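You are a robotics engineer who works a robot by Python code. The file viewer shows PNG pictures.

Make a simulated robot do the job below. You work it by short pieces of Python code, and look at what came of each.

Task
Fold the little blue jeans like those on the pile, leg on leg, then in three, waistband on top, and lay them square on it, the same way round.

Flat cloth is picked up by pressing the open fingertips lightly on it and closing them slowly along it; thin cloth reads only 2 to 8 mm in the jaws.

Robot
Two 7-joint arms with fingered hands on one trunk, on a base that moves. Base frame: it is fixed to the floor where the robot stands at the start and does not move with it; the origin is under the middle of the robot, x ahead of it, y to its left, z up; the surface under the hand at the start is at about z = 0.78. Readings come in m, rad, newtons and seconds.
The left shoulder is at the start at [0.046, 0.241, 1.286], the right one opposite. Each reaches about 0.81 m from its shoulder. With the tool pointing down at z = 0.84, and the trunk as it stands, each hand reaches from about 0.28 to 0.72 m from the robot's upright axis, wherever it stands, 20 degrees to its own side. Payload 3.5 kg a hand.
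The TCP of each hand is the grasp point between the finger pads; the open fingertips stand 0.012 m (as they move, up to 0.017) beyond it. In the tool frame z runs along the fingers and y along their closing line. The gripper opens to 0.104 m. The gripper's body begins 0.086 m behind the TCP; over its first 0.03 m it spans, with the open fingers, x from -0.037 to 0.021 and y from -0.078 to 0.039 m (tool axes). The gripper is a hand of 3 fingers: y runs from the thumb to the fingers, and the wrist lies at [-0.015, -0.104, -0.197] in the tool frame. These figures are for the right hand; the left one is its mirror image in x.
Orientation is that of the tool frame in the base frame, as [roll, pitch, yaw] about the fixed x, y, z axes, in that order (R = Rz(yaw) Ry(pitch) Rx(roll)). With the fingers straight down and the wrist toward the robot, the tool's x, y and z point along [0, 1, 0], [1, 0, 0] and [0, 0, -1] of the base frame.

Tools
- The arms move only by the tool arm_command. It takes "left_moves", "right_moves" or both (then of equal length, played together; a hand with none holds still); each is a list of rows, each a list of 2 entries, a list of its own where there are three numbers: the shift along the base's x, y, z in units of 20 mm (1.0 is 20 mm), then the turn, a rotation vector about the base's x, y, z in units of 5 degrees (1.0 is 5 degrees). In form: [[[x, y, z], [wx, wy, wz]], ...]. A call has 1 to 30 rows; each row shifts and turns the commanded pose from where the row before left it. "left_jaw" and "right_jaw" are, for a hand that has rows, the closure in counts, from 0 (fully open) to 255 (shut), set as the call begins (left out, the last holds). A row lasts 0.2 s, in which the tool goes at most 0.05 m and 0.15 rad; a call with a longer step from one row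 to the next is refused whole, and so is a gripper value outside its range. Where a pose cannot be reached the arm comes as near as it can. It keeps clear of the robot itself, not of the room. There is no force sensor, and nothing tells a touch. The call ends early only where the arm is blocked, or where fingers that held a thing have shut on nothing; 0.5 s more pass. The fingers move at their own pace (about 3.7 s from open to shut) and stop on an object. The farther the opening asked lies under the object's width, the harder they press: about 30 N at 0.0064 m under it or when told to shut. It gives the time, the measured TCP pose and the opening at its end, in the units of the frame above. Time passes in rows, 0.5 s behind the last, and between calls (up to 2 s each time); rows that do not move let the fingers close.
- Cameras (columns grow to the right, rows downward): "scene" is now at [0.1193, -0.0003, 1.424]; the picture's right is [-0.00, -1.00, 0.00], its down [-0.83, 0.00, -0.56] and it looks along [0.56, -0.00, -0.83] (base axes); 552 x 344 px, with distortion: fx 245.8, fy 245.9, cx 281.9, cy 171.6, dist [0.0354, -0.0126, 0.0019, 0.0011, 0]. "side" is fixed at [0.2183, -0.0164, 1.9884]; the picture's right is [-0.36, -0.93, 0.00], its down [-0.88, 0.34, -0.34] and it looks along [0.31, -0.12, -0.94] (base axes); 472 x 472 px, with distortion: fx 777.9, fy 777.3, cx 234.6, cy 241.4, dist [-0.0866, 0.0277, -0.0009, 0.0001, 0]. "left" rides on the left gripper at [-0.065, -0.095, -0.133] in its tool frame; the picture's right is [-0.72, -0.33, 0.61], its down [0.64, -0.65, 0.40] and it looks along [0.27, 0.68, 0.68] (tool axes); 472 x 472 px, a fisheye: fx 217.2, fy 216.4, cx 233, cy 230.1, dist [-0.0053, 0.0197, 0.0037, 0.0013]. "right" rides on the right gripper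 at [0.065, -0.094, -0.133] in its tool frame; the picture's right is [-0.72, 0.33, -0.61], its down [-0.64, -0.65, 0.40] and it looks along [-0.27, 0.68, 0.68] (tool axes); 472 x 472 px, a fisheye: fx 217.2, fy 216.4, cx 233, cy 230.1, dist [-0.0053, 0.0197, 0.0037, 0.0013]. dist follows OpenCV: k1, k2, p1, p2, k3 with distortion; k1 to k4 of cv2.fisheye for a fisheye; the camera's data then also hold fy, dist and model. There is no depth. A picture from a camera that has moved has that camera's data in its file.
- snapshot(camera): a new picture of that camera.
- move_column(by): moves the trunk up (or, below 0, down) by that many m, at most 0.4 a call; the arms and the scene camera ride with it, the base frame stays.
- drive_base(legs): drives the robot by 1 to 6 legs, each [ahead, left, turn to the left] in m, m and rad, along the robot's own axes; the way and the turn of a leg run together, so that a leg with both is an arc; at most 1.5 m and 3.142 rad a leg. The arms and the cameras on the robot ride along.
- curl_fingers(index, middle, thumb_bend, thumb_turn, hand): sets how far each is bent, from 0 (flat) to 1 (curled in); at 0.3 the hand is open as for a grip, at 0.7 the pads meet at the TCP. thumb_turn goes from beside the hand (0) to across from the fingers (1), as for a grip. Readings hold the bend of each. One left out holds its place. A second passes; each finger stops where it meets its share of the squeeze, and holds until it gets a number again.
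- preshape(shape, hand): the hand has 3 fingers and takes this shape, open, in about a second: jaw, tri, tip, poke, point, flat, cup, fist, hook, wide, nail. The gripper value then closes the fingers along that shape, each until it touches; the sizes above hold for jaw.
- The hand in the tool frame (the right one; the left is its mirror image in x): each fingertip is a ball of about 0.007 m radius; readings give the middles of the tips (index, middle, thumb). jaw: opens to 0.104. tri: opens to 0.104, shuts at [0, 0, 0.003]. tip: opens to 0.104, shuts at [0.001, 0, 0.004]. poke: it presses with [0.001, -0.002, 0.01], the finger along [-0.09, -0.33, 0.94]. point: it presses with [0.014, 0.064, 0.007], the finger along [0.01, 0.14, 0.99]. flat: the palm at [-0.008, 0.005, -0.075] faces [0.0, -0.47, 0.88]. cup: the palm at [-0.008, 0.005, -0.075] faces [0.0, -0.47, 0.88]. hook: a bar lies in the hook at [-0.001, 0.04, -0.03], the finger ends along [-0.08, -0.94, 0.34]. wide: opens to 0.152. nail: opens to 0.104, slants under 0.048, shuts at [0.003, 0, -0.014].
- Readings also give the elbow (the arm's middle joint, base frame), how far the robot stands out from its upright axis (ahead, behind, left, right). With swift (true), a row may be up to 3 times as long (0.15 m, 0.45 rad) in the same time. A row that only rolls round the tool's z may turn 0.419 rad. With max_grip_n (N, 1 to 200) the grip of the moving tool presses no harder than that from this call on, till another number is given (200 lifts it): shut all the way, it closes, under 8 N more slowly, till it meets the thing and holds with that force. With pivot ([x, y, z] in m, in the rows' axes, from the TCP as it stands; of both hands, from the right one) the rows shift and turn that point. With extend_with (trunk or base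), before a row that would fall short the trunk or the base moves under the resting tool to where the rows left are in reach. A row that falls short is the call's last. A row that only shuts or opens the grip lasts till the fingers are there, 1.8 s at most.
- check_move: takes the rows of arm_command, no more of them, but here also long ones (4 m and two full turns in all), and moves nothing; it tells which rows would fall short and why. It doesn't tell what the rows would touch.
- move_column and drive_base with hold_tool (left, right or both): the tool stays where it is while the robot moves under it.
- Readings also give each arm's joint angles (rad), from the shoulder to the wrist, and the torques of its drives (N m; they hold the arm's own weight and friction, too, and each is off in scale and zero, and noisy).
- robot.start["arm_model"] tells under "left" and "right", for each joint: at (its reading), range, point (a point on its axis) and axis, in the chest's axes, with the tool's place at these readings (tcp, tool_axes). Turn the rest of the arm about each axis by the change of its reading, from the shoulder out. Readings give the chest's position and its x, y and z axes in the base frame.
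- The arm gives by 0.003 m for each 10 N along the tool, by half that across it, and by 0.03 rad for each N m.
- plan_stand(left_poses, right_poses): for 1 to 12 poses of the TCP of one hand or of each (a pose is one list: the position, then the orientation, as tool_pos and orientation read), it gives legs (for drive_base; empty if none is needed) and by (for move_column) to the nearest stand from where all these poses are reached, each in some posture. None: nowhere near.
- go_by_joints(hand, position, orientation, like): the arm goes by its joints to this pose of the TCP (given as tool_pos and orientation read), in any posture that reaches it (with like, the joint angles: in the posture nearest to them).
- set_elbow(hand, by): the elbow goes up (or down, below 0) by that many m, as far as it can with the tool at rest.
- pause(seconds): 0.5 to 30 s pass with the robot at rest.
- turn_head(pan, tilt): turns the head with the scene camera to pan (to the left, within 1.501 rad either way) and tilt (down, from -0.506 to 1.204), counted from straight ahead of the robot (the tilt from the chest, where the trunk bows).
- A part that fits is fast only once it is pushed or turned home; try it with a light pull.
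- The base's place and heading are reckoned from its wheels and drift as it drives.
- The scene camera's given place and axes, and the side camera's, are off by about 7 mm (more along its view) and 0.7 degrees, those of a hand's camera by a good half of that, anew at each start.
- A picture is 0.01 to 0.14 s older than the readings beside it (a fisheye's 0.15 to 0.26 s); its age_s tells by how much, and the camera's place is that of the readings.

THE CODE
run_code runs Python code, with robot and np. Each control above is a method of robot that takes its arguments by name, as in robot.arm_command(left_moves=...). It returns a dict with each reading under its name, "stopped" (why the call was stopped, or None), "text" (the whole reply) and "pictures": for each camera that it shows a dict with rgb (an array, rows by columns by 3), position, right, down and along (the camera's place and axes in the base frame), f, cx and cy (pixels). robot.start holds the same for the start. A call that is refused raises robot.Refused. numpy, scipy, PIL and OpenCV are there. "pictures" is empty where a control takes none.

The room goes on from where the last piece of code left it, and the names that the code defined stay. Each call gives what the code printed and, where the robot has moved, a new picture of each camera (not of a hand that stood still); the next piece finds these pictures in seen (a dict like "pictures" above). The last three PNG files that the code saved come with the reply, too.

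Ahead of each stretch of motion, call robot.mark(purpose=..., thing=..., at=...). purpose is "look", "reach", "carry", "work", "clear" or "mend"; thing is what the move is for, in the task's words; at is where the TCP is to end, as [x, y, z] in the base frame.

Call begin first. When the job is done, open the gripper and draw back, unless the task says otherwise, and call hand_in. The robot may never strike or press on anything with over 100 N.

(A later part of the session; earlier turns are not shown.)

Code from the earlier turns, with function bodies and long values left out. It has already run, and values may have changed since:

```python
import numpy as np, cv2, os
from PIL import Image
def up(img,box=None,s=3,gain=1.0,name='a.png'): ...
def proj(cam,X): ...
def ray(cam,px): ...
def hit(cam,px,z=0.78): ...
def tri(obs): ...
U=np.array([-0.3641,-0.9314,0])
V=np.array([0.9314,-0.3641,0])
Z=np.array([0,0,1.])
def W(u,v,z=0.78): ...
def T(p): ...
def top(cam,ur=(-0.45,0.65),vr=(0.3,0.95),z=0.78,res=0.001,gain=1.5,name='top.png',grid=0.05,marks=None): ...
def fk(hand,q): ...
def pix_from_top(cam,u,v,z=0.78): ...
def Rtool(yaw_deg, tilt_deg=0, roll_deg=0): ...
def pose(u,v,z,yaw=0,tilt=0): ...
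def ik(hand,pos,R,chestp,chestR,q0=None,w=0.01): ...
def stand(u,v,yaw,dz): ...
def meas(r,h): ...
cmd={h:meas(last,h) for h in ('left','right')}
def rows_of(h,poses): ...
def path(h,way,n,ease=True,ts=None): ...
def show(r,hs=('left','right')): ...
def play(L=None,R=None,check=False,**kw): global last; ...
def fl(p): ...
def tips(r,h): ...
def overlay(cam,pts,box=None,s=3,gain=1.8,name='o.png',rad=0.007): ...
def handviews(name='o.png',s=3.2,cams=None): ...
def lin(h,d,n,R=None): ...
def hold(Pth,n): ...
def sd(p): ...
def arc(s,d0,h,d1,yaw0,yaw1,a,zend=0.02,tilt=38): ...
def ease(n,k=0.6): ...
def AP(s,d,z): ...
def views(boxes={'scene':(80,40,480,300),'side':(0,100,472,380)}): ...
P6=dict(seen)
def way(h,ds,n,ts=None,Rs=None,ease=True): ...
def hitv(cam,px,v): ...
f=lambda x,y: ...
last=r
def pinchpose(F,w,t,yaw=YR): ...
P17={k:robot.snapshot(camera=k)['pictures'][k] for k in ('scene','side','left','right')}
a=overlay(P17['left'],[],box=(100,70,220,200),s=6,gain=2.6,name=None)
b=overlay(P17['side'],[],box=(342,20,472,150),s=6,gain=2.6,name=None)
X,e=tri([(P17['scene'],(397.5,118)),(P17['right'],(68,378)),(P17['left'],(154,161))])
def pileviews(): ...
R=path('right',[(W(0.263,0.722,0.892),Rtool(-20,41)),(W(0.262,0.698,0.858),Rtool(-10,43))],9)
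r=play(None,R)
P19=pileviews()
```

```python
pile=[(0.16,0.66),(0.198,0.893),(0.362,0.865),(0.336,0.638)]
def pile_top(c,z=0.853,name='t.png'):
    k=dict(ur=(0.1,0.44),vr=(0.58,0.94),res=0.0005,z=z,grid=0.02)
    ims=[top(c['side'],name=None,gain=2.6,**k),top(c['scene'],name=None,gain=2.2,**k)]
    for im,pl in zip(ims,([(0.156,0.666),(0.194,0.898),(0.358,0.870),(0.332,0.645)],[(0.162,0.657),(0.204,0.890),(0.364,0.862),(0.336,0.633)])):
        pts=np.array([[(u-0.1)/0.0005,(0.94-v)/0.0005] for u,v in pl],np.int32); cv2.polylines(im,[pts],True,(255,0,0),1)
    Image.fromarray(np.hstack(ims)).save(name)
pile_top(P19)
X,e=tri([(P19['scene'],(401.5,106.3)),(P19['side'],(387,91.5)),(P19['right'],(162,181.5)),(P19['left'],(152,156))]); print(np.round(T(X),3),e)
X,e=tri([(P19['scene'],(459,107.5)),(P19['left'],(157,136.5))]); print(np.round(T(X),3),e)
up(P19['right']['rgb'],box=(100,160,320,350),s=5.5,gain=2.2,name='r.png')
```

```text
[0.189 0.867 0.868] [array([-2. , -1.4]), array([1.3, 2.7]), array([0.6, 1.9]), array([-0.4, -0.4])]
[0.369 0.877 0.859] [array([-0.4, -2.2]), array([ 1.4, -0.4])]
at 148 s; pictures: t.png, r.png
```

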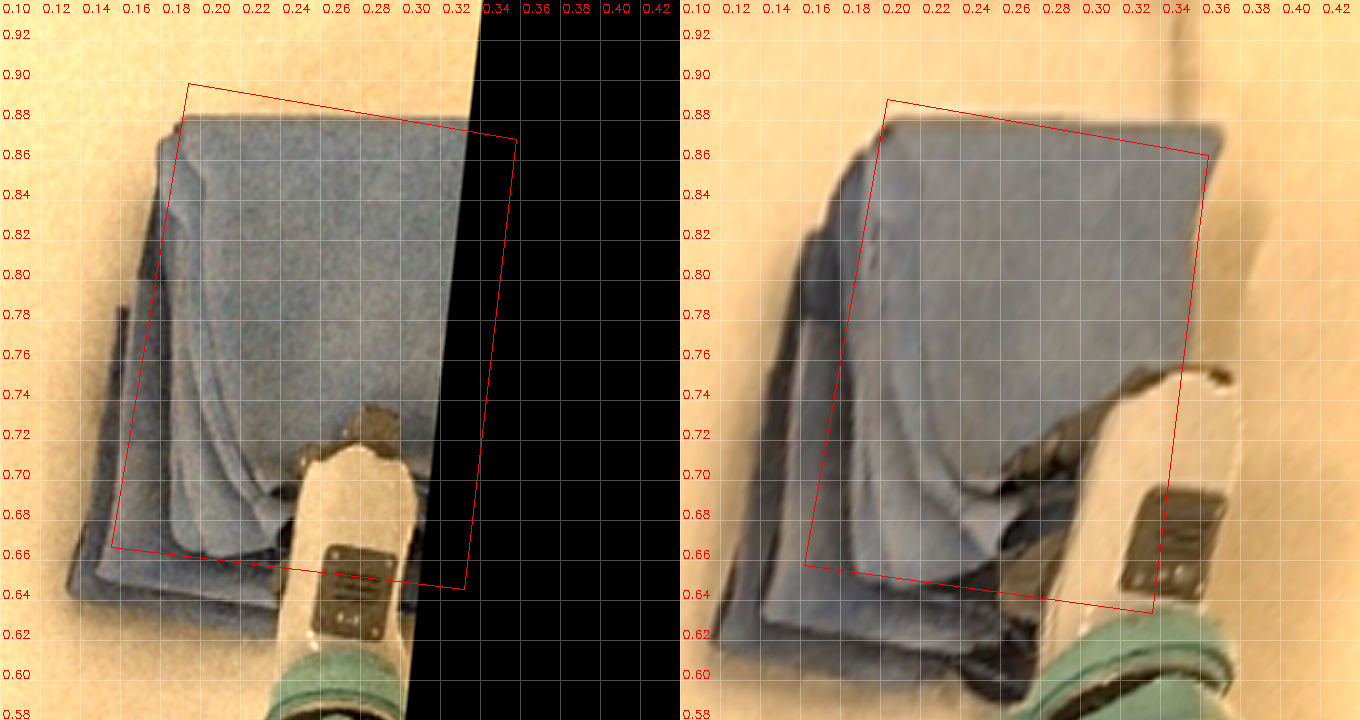

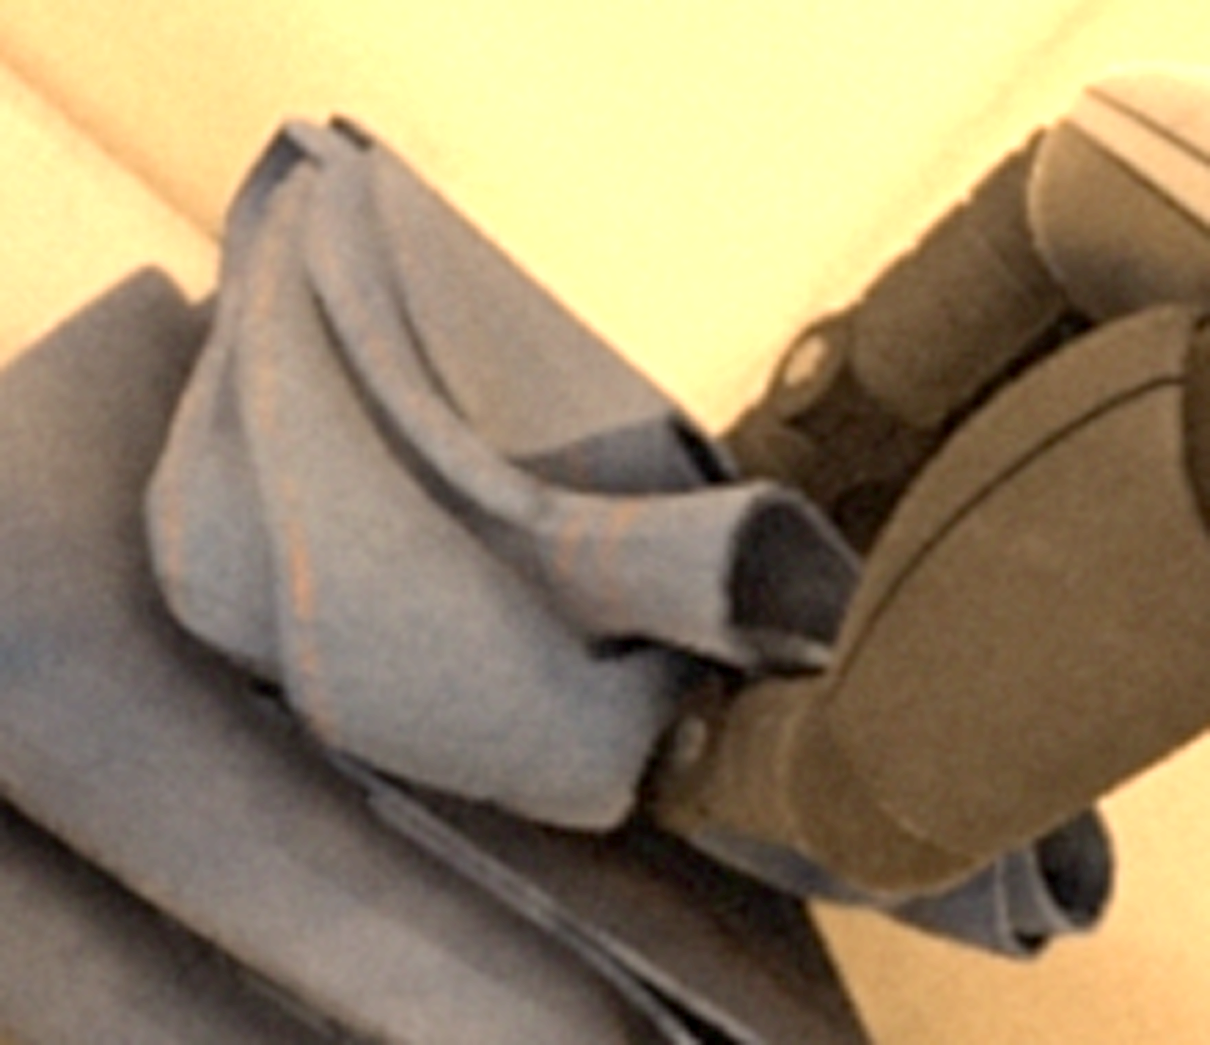

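```python
R=path('right',[(W(0.258,0.703,0.888),Rtool(-13,43)),(W(0.228,0.702,0.888),Rtool(-22,43)),(W(0.236,0.697,0.864),Rtool(-18,43))],13)
r=play(None,R); print(r['stands out'])
P20=pileviews(); pile_top(P20,z=0.858,name='l.png')
```

```text
t 151.1 stopped None
right uvz [0.2338 0.6967 0.8655] err [-0.0022 -0.0004  0.0015] rot [-0.003  0.002  0.002] w 0.0 elbow [0.23 0.22 0.96]
   tips [[0.2289, 0.6999, 0.8628], [0.2464, 0.6999, 0.8647], [0.2403, 0.6814, 0.852]] tipz [0.0031, 0.0053, 0.0014]
   tq [4.72, 4.68, 2.96, 4.31, -0.2, 0.11, 0.04] q [0.01, 0.487, -0.11, 1.78, -0.702, -0.564, 1.211] bend [0.71, 0.69, 0.62, 1.0]
[0.56, 0.24, 0.59, 0.45]
at 152 s; pictures: scene, right, side, s.png, r.png, l.png
```

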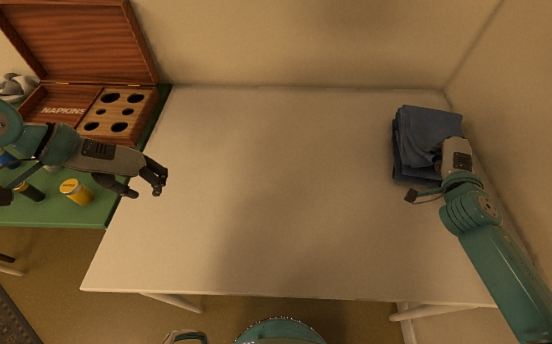

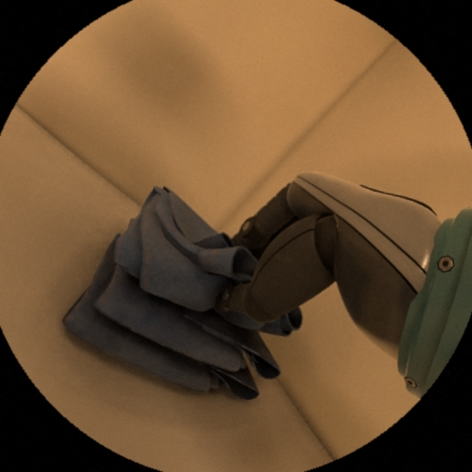

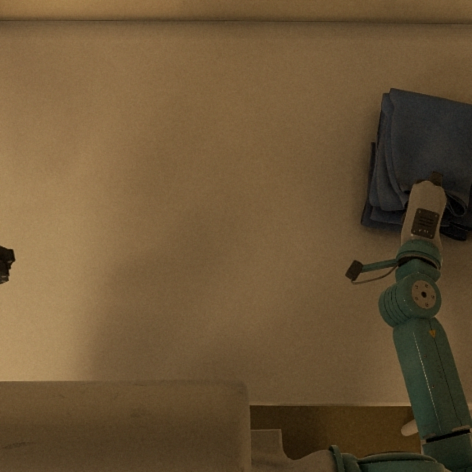

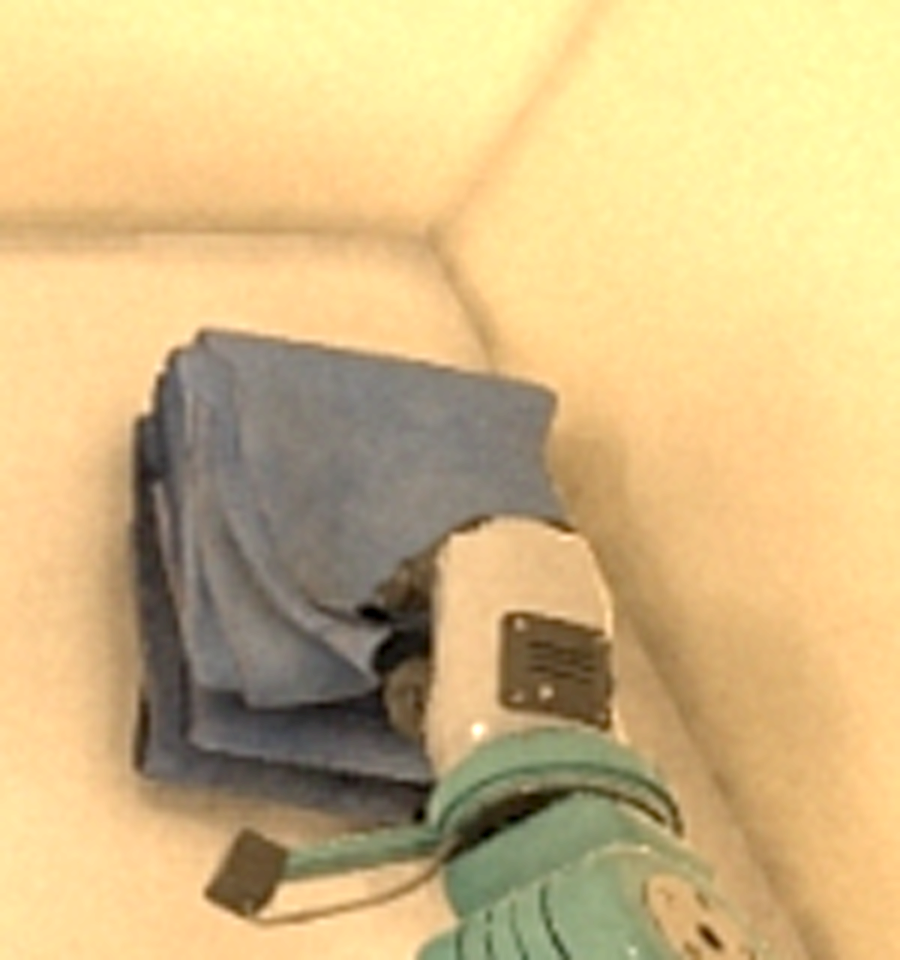

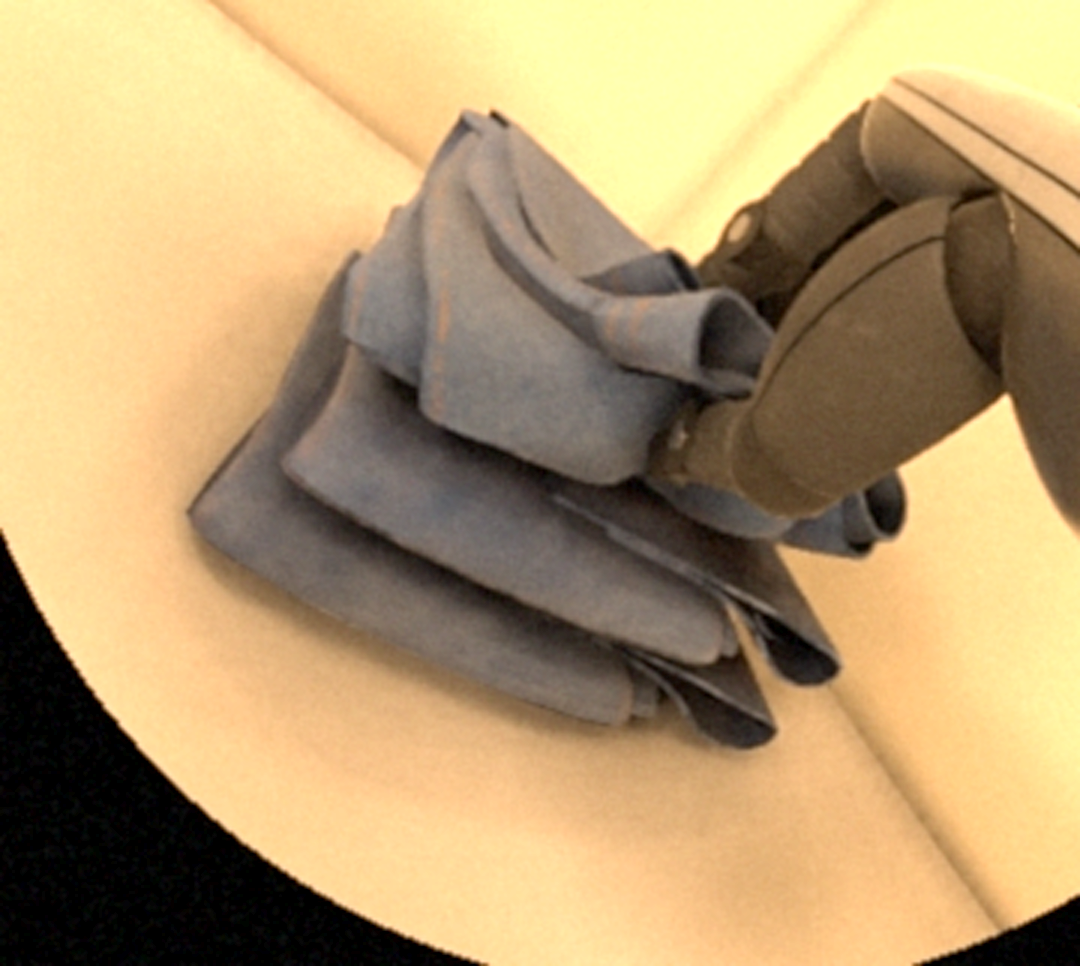

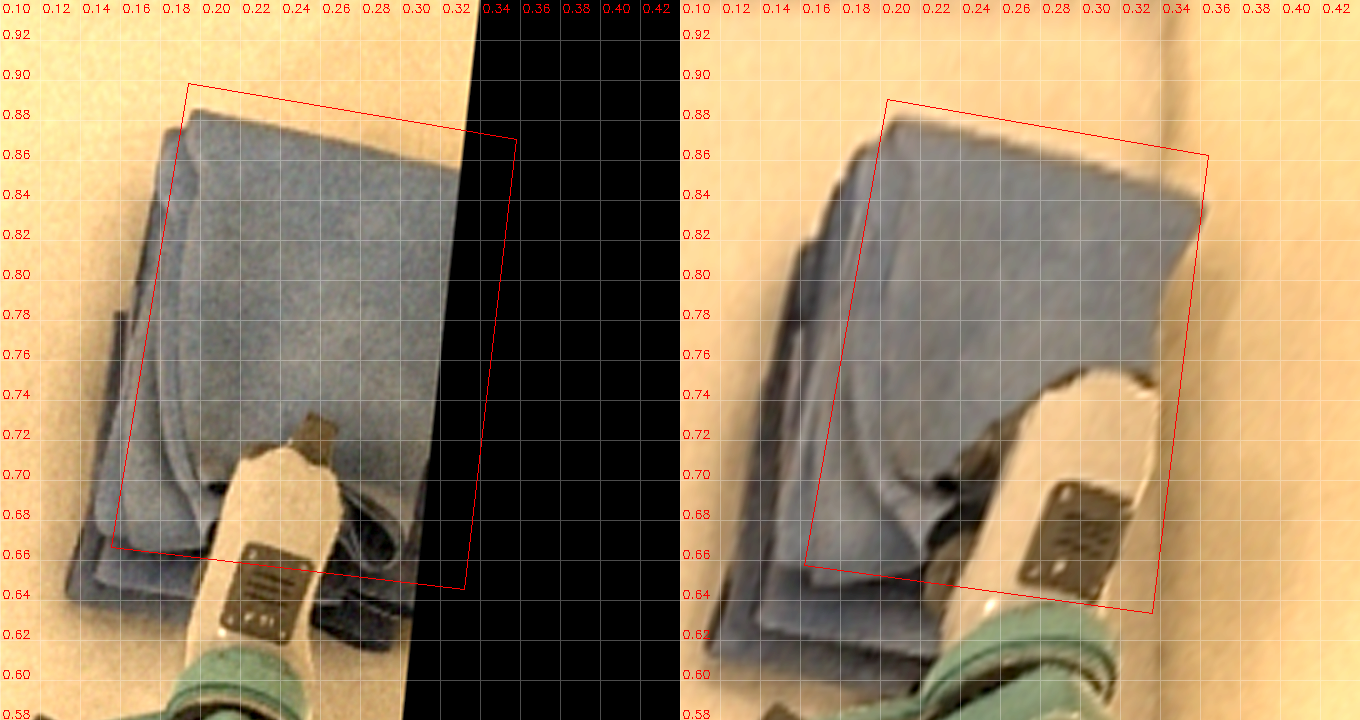

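```python
R=path('right',[(W(0.2465,0.701,0.8675),Rtool(-13,43))],4)
r=play(None,R)
e_=np.sin(np.radians(11))*U+np.cos(np.radians(11))*V
robot.mark(purpose='clear',thing='folded little blue jeans',at=fl(cmd['right'][0]-0.085*e_+0.075*Z))
R=way('right',[0.016*Z-0.002*e_,0.024*Z-0.045*e_,0.075*Z-0.085*e_],15,ts=[0,0.5,0.76,1],ease=False,Rs=[Rtool(-13,43),Rtool(-13,43),Rtool(-13,35)])
r=play(None,R,right_jaw=100); print(r['stands out'])
P21=pileviews(); pile_top(P21,z=0.858,name='l.png')
```

```text
t 154.1 stopped None
right uvz [0.2446 0.7011 0.8682] err [-0.0019  0.0001  0.0007] rot [-0.008  0.005 -0.003] w 0.0 elbow [0.25 0.22 0.97]
   tips [[0.2394, 0.704, 0.8655], [0.2569, 0.7053, 0.8673], [0.2523, 0.6863, 0.8547]] tipz [0.0031, 0.0053, 0.0014]
   tq [6.63, 6.6, 4.29, 4.28, -0.36, 0.08, 0.02] q [0.009, 0.583, -0.11, 1.754, -0.613, -0.469, 1.222] bend [0.71, 0.69, 0.62, 1.0]
t 157.5 stopped None
right uvz [0.2287 0.6182 0.943 ] err [-0.0016  0.0006  0.0005] rot [ 0.001 -0.003 -0.001] w 0.062 elbow [0.32 0.17 1.03]
   tips [[0.2304, 0.6533, 0.9622], [0.2471, 0.6494, 0.9624], [0.2217, 0.5886, 0.9174]] tipz [0.0041, 0.004, 0.0034]
   tq [4.22, 7.16, 4.48, 4.04, -0.48, 0.27, 0.05] q [-0.271, 0.874, 0.005, 2.276, -0.251, -0.864, 1.133] bend [0.46, 0.46, 0.47, 0.99]
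[0.51, 0.24, 0.59, 0.55]
at 158 s; pictures: scene, right, side, s.png, r.png, l.png
```

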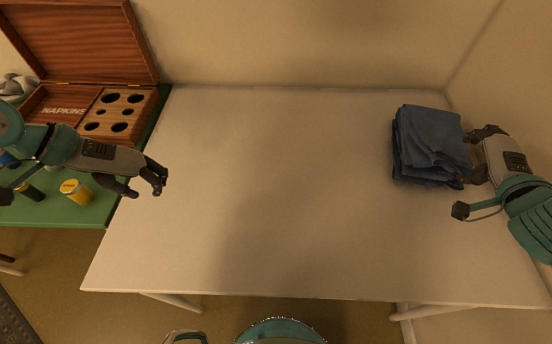

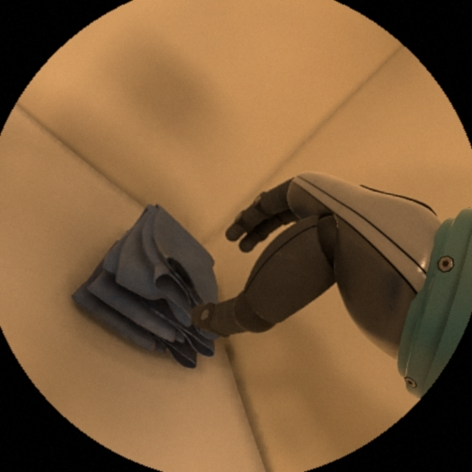

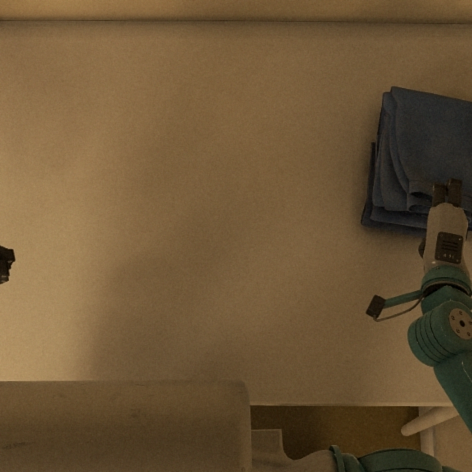

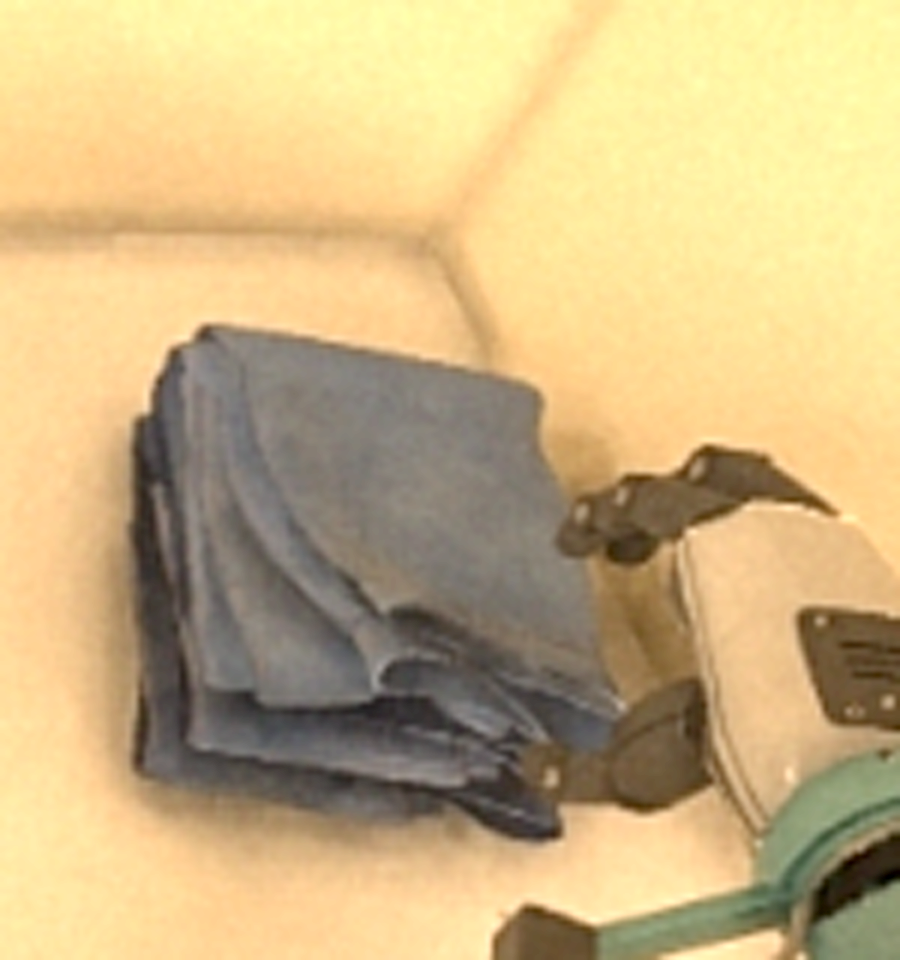

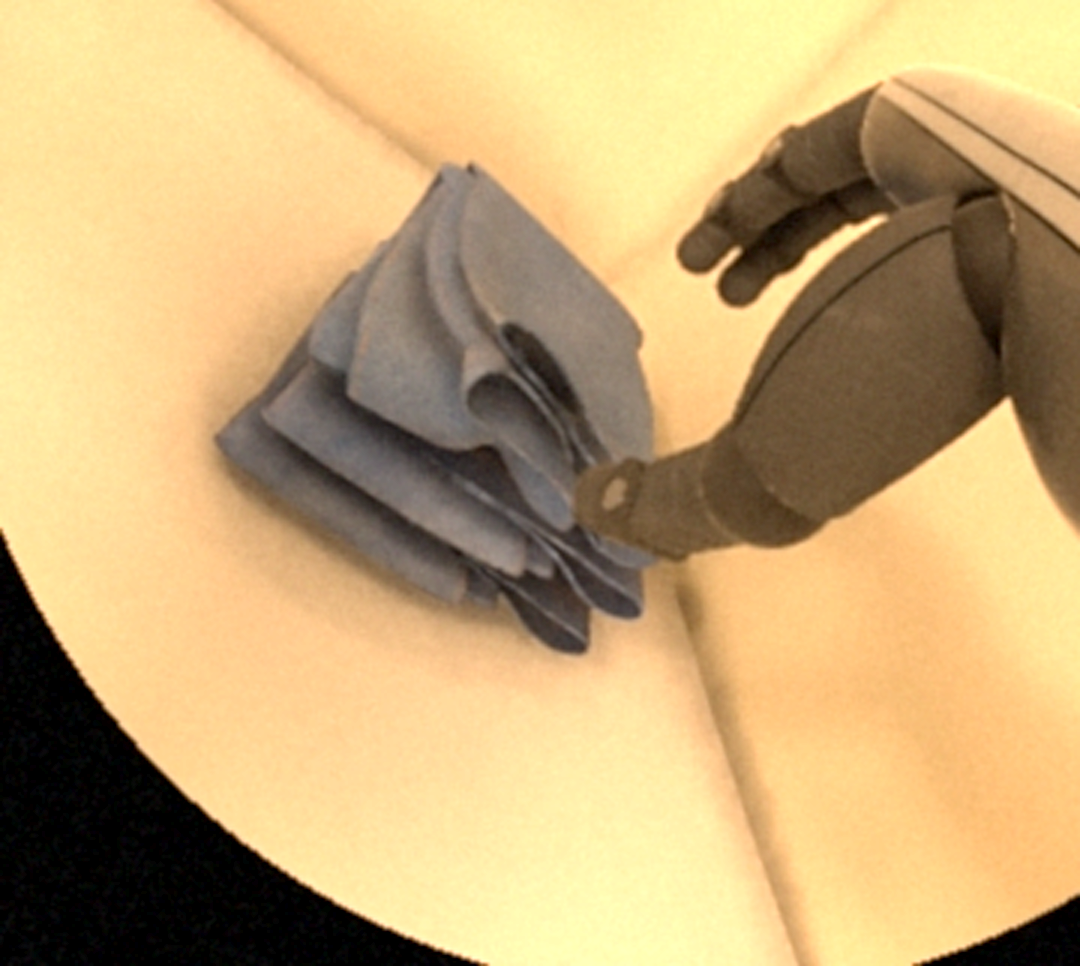

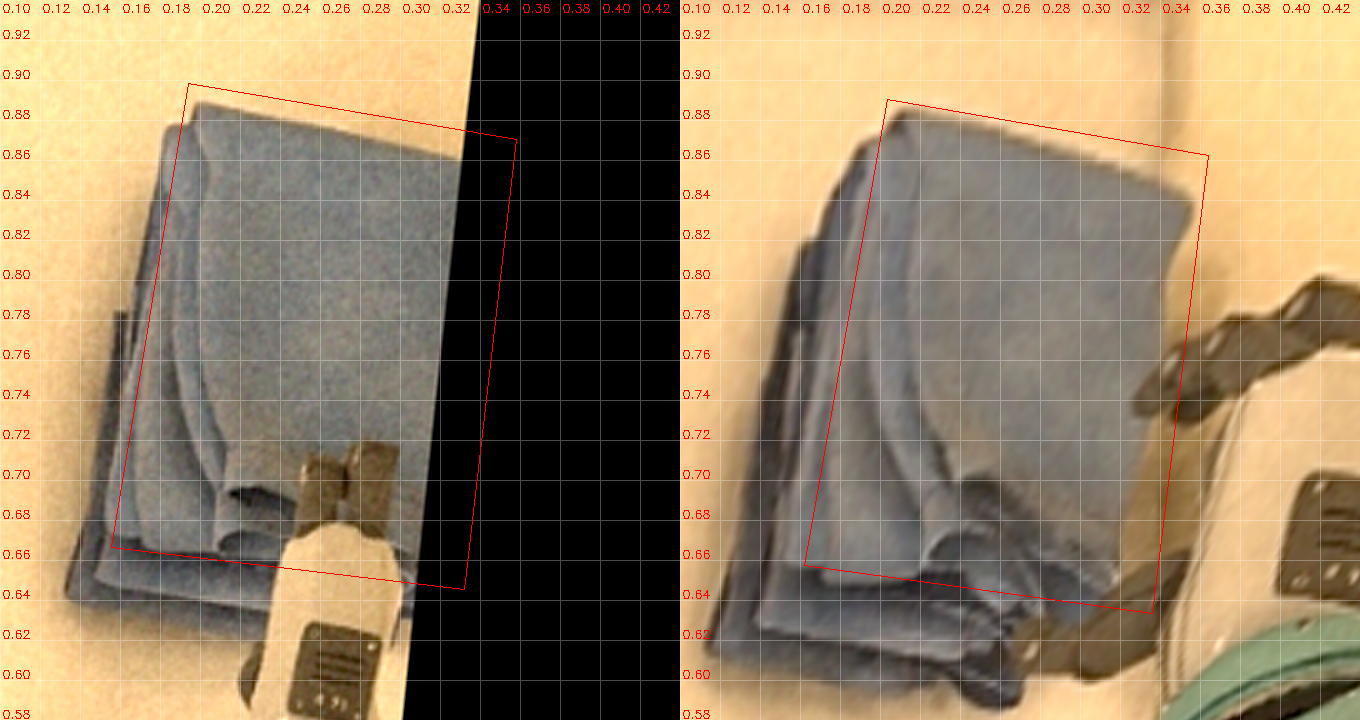

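```python
def avgsnap(k,n=4):
    ims=[robot.snapshot(camera=k)['pictures'][k] for i in range(n)]
    a=dict(ims[0]); a['rgb']=np.mean([i['rgb'].astype(np.float32) for i in ims],0); return a
Q={k:avgsnap(k) for k in ('right','left','scene','side')}
up(Q['right']['rgb'],box=(60,190,240,380),s=5.5,gain=2.3,name='r.png')
up(Q['left']['rgb'],box=(140,90,225,180),s=10,gain=3.2,name='l.png')
sp=proj(Q['side'],W(0.214,0.693,0.858)); print(sp)
X,e=tri([(Q['right'],(167.5,257)),(Q['scene'],(434.5,151.5)),(Q['side'],tuple(sp))]); print(np.round(T(X),3),e)
sp=proj(Q['side'],W(0.212,0.670,0.858))
X,e=tri([(Q['right'],(158,275.5)),(Q['scene'],(434,160)),(Q['side'],tuple(sp))]); print(np.round(T(X),3),e)
sp=proj(Q['side'],W(0.172,0.665,0.858))
X,e=tri([(Q['right'],(116,282.5)),(Q['scene'],(412.5,167)),(Q['side'],tuple(sp))]); print(np.round(T(X),3),e)
```

```text
[410.16529118 193.64845944]
[0.205 0.671 0.899] [array([2.9, 1.1]), array([-2.4, -1.6]), array([1. , 2.7])]
[0.206 0.656 0.884] [array([4.4, 1.3]), array([-2.6, -1.2]), array([0.3, 2.3])]
[0.177 0.667 0.84 ] [array([2.9, 0.2]), array([-2.3, -1.4]), array([1.2, 3.3])]
at 158 s; pictures: r.png, l.png
```

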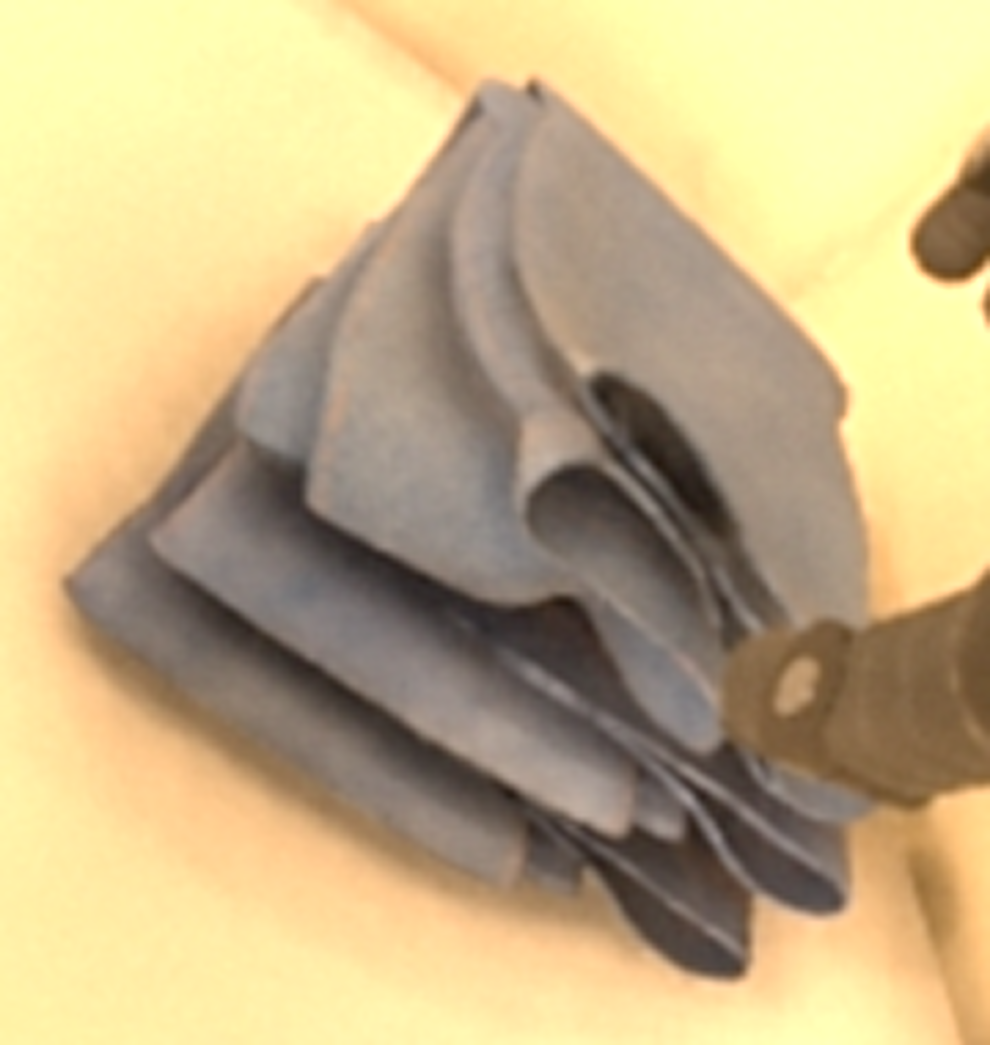

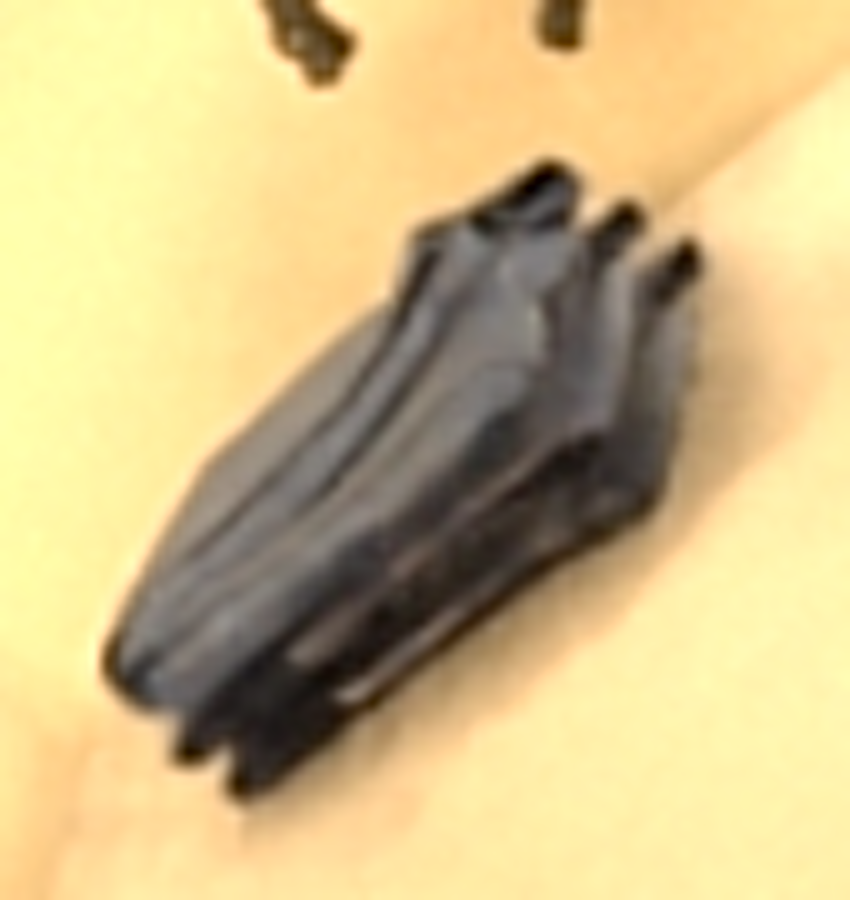

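```python
def fp(u,v,z,t): return pinchpose(W(u,v,z),0.038,t,yaw=-14)
robot.mark(purpose='work',thing='waistband of the little blue jeans',at=fl(fp(0.221,0.675,0.865,2)[0]))
R=path('right',[fp(0.228,0.71,0.935,12),fp(0.226,0.698,0.897,3),fp(0.221,0.675,0.865,2)],14)
cp=np.array(last['chest position']); cR=np.array(last['chest axes']).T; q=np.array(last['right_joint angles'])
for pp,RR in R[::2]+R[-1:]:
    q,e,er,pts=ik('right',pp,RR,cp,cR,q0=q,w=0.02); print(np.round(T(pp),3),np.round(q,2),'elb',np.round(T(pts[3]),3),'wr',np.round(T(pts[5]),2))
print(robot.check_move(right_moves=rows_of('right',R))['text'])
```

```text
[0.229 0.625 0.942] [-0.23  0.9  -0.02  2.26 -0.19 -0.89  1.12] elb [0.327 0.181 1.038] wr [0.2  0.43 1.05]
[0.226 0.643 0.942] [-0.06  0.93 -0.1   2.21 -0.04 -0.97  1.05] elb [0.332 0.213 1.041] wr [0.2  0.46 1.06]
[0.222 0.662 0.939] [ 0.13  0.94 -0.2   2.13  0.14 -1.08  0.95] elb [0.33  0.248 1.042] wr [0.2  0.49 1.08]
[0.219 0.672 0.934] [ 0.28  0.92 -0.26  2.05  0.3  -1.18  0.86] elb [0.324 0.276 1.043] wr [0.2  0.52 1.1 ]
[0.219 0.671 0.923] [ 0.37  0.9  -0.3   1.99  0.42 -1.26  0.8 ] elb [0.321 0.292 1.045] wr [0.2  0.54 1.1 ]
[0.217 0.662 0.9  ] [ 0.38  0.89 -0.32  1.94  0.47 -1.29  0.77] elb [0.318 0.295 1.042] wr [0.2  0.55 1.09]
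[0.213 0.645 0.877] [ 0.3   0.89 -0.32  1.95  0.44 -1.25  0.8 ] elb [0.318 0.281 1.037] wr [0.2  0.53 1.07]
[0.212 0.638 0.867] [ 0.27  0.89 -0.32  1.96  0.43 -1.24  0.81] elb [0.319 0.274 1.035] wr [0.2  0.53 1.06]
every row is in reach
right fingertips at the last pose, as now bent (base frame): [[0.553, -0.446, 0.865], [0.544, -0.46, 0.865], [0.486, -0.405, 0.863]]
at 158 s; pictures: scene, side
```

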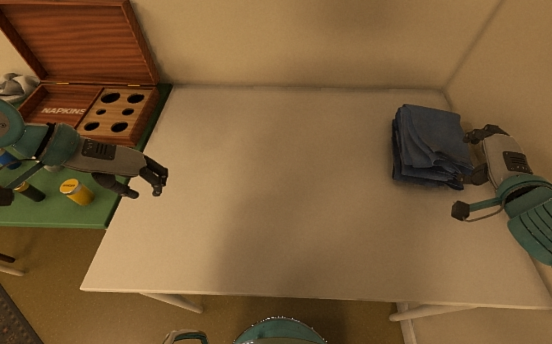

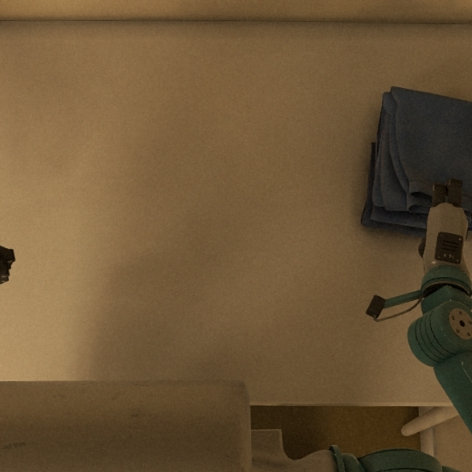

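```python
r=robot.set_elbow(hand='right',by=-0.07); last=r; show(r,['right']); print(r['stands out'])
if T(r['right_elbow'])[0]<0.28:
    r=play(None,R); print(r['stands out'])
    c=robot.snapshot(camera='right')['pictures']['right']; up(c['rgb'],box=(60,130,360,420),s=3.3,gain=2.2,name='p.png')
    robot.mark(purpose='clear',thing='folded little blue jeans',at=fl(fp(0.20,0.68,0.96,2)[0]))
    R=path('right',[fp(0.219,0.675,0.915,2),fp(0.17,0.685,0.96,6)],7)
    r=play(None,R); print(r['stands out'])
    Q={k:avgsnap(k) for k in ('right','left','scene','side')}
    up(Q['right']['rgb'],box=(60,130,360,420),s=3.3,gain=2.2,name='r.png')
    up(Q['left']['rgb'],box=(140,90,225,180),s=10,gain=3.2,name='l.png')
```

```text
t 158.7 stopped None
right uvz [0.2288 0.6185 0.9427] err [-0.0015  0.0009  0.0002] rot [-0.    -0.001 -0.002] w 0.062 elbow [0.25 0.16 0.97]
   tips [[0.2306, 0.6535, 0.9619], [0.2473, 0.6497, 0.962], [0.2217, 0.5888, 0.9172]] tipz [0.0041, 0.004, 0.0034]
   tq [3.82, 6.01, 2.86, 4.99, -0.31, 0.6, 0.13] q [-0.227, 0.518, 0.178, 2.276, -0.045, -0.808, 0.618] bend [0.46, 0.46, 0.47, 0.99]
[0.51, 0.24, 0.59, 0.46]
t 162.0 stopped None
right uvz [0.2107 0.6392 0.8677] err [-0.0011  0.0011  0.0002] rot [ 0.001 -0.003 -0.001] w 0.0623 elbow [0.26 0.27 0.98]
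   tips [[0.2142, 0.6789, 0.865], [0.2308, 0.6749, 0.8652], [0.2009, 0.601, 0.8629]] tipz [0.0041, 0.004, 0.0034]
   tq [7.21, 6.12, 3.09, 3.85, 0.08, 0.18, 0.02] q [0.206, 0.614, -0.066, 1.963, 0.319, -1.353, 0.527] bend [0.46, 0.45, 0.47, 0.99]
[0.55, 0.24, 0.59, 0.48]
t 164.4 stopped None
right uvz [0.159  0.6488 0.9606] err [-0.0018  0.0008  0.0008] rot [-0.005 -0.001 -0.003] w 0.0614 elbow [0.25 0.32 0.99]
   tips [[0.1627, 0.6867, 0.9601], [0.1793, 0.6846, 0.9606], [0.1497, 0.6116, 0.9533]] tipz [0.0042, 0.004, 0.0034]
   tq [8.74, 5.31, 3.8, 3.46, -0.19, 0.55, 0.01] q [0.419, 0.578, -0.161, 2.15, 0.278, -1.66, 0.611] bend [0.46, 0.46, 0.47, 0.99]
[0.56, 0.24, 0.59, 0.47]
at 164 s; pictures: scene, right, side, p.png, r.png, l.png
```

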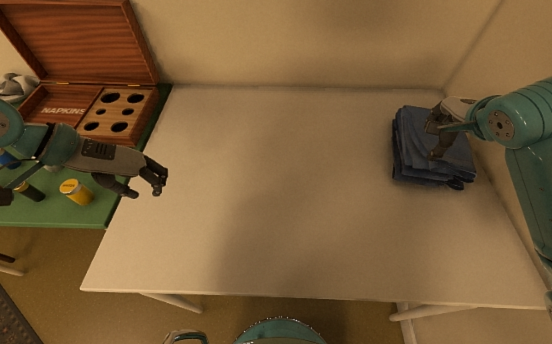

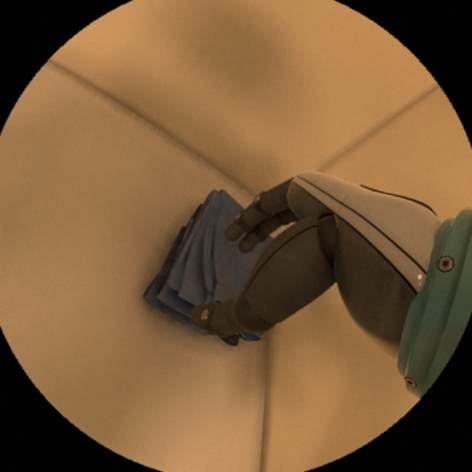

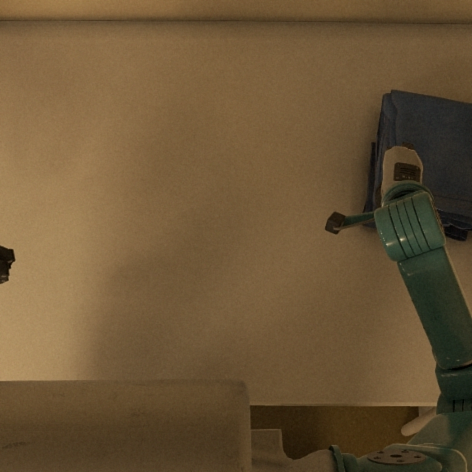

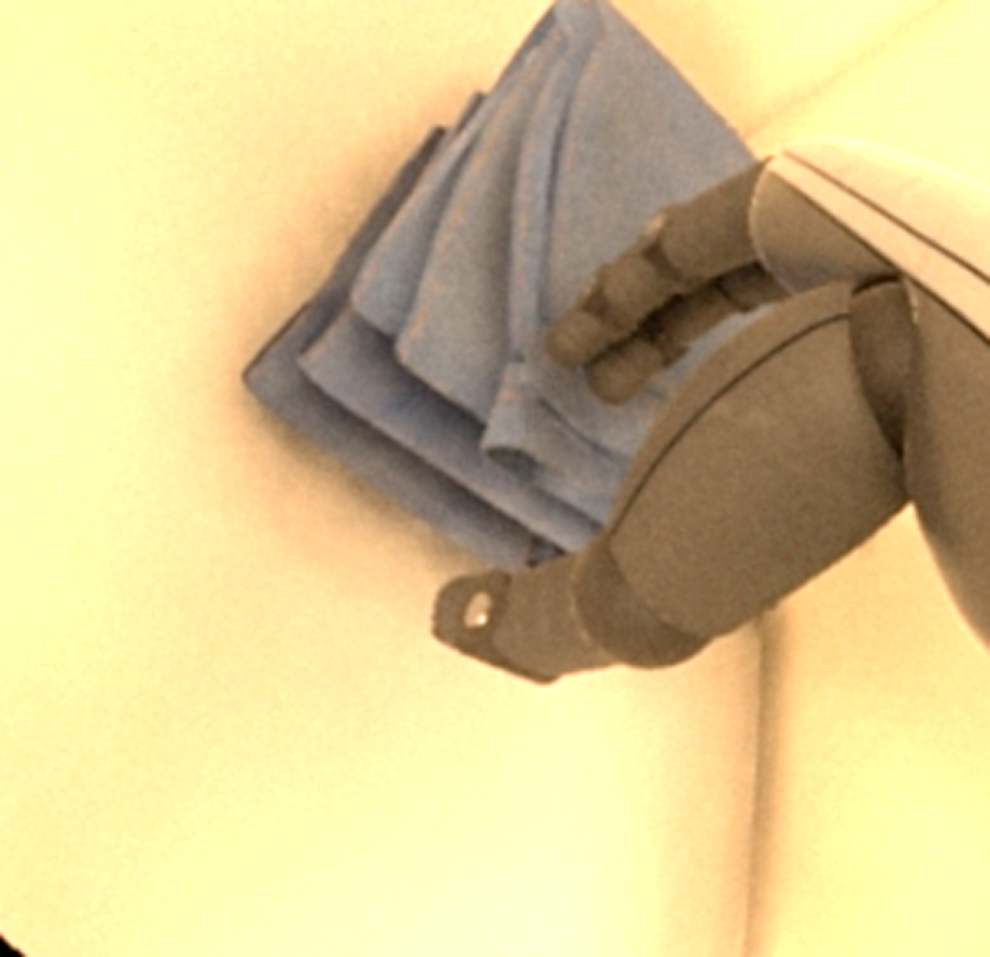

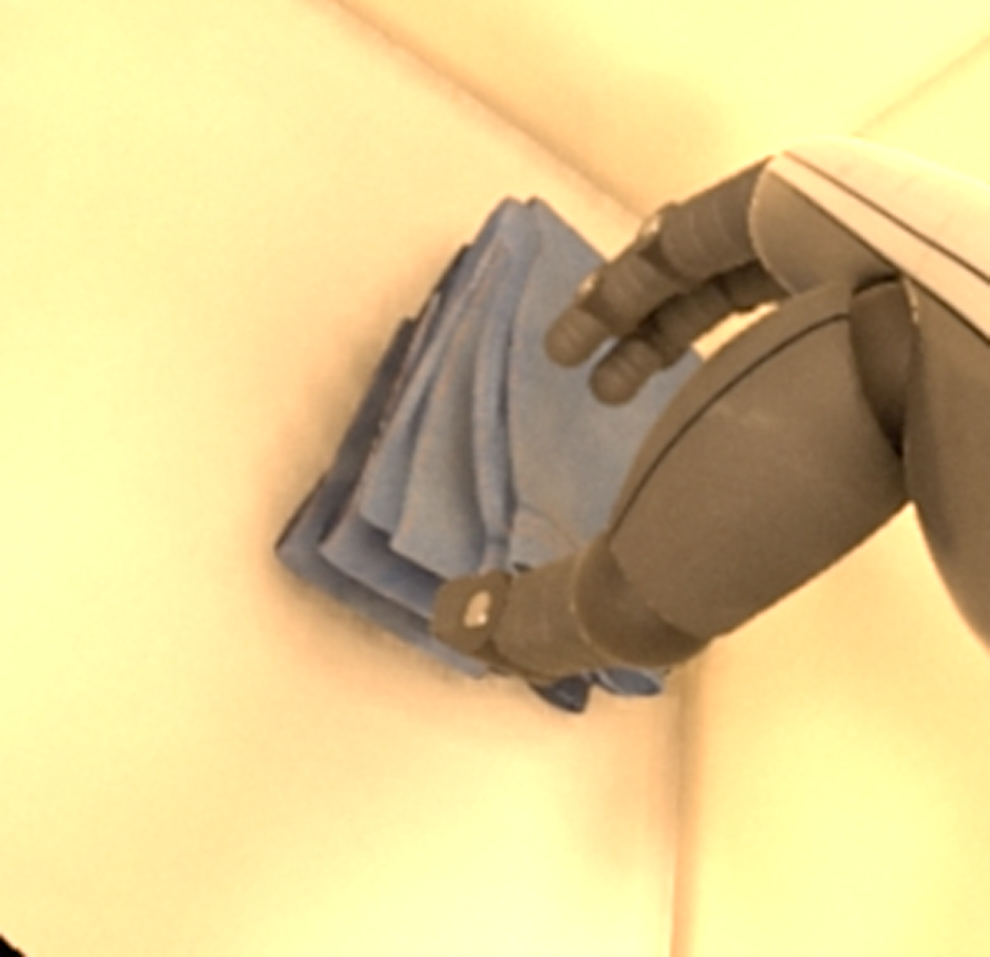

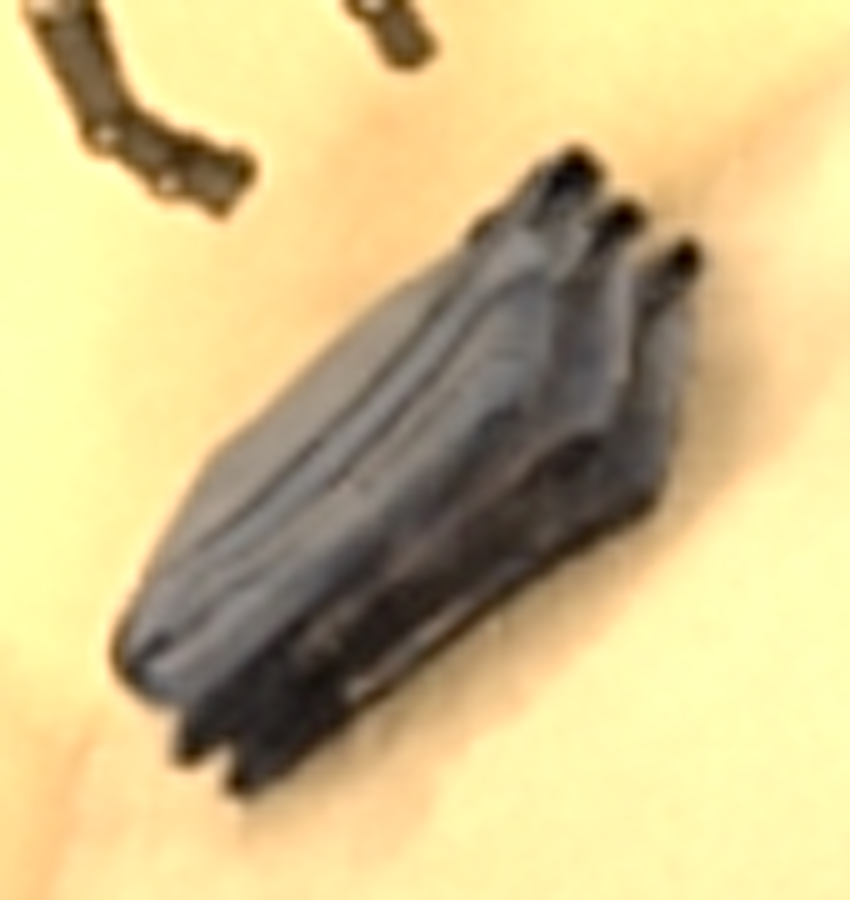

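```python
robot.mark(purpose='clear',thing='folded little blue jeans',at=fl(W(-0.03,0.59,0.97)))
R=path('right',[(W(-0.03,0.59,0.97),Rtool(0,12))],11)
L=[cmd['left']]*11
r=play(L,R,left_jaw=0,right_jaw=0); print(r['stands out'])
Q={k:avgsnap(k) for k in ('right','scene','side')}
pile_top(Q,z=0.86,name='t.png')
up(Q['scene']['rgb'],box=(370,80,500,210),s=7,gain=2.2,name='s.png')
a=cv2.resize(P6['scene']['rgb'][60:240,0:180],None,fx=3.5,fy=3.5); b=cv2.resize(Q['scene']['rgb'][60:240,0:180].astype(np.uint8),None,fx=3.5,fy=3.5)
Image.fromarray(np.hstack([a,b])).save('n.png')
```

```text
t 167.0 stopped None
left uvz [-0.4197  0.5311  0.9297] err [ 0.0004  0.001  -0.0003] rot [ 0.003 -0.003  0.001] w 0.1008 elbow [-0.68  0.29  1.17]
   tips [[-0.3639, 0.54, 0.9262], [-0.3655, 0.557, 0.9262], [-0.4774, 0.5161, 0.9269]] tipz [0.0037, 0.0037, 0.0026]
   tq [6.97, 5.33, 5.41, 1.31, 0.46, 0.41, 0.03] q [1.052, 1.316, -1.194, 2.03, 1.787, -0.929, -0.808] bend [0.31, 0.3, 0.32, 0.97]
right uvz [-0.0316  0.5907  0.9704] err [-0.0016  0.0006  0.0004] rot [-0.007  0.002 -0.002] w 0.0989 elbow [0.16 0.34 0.96]
   tips [[-0.0374, 0.6495, 0.979], [-0.0206, 0.6497, 0.9792], [-0.0319, 0.5318, 0.958]] tipz [0.0034, 0.0032, 0.0003]
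   tq [7.87, 0.25, 2.73, 4.09, -0.27, 0.58, 0.07] q [0.473, 0.307, -0.649, 2.372, -0.082, -1.813, 0.702] bend [0.3, 0.3, 0.34, 0.97]
[0.51, 0.24, 0.59, 0.39]
at 167 s; pictures: scene, right, left, side, t.png, s.png, n.png
```

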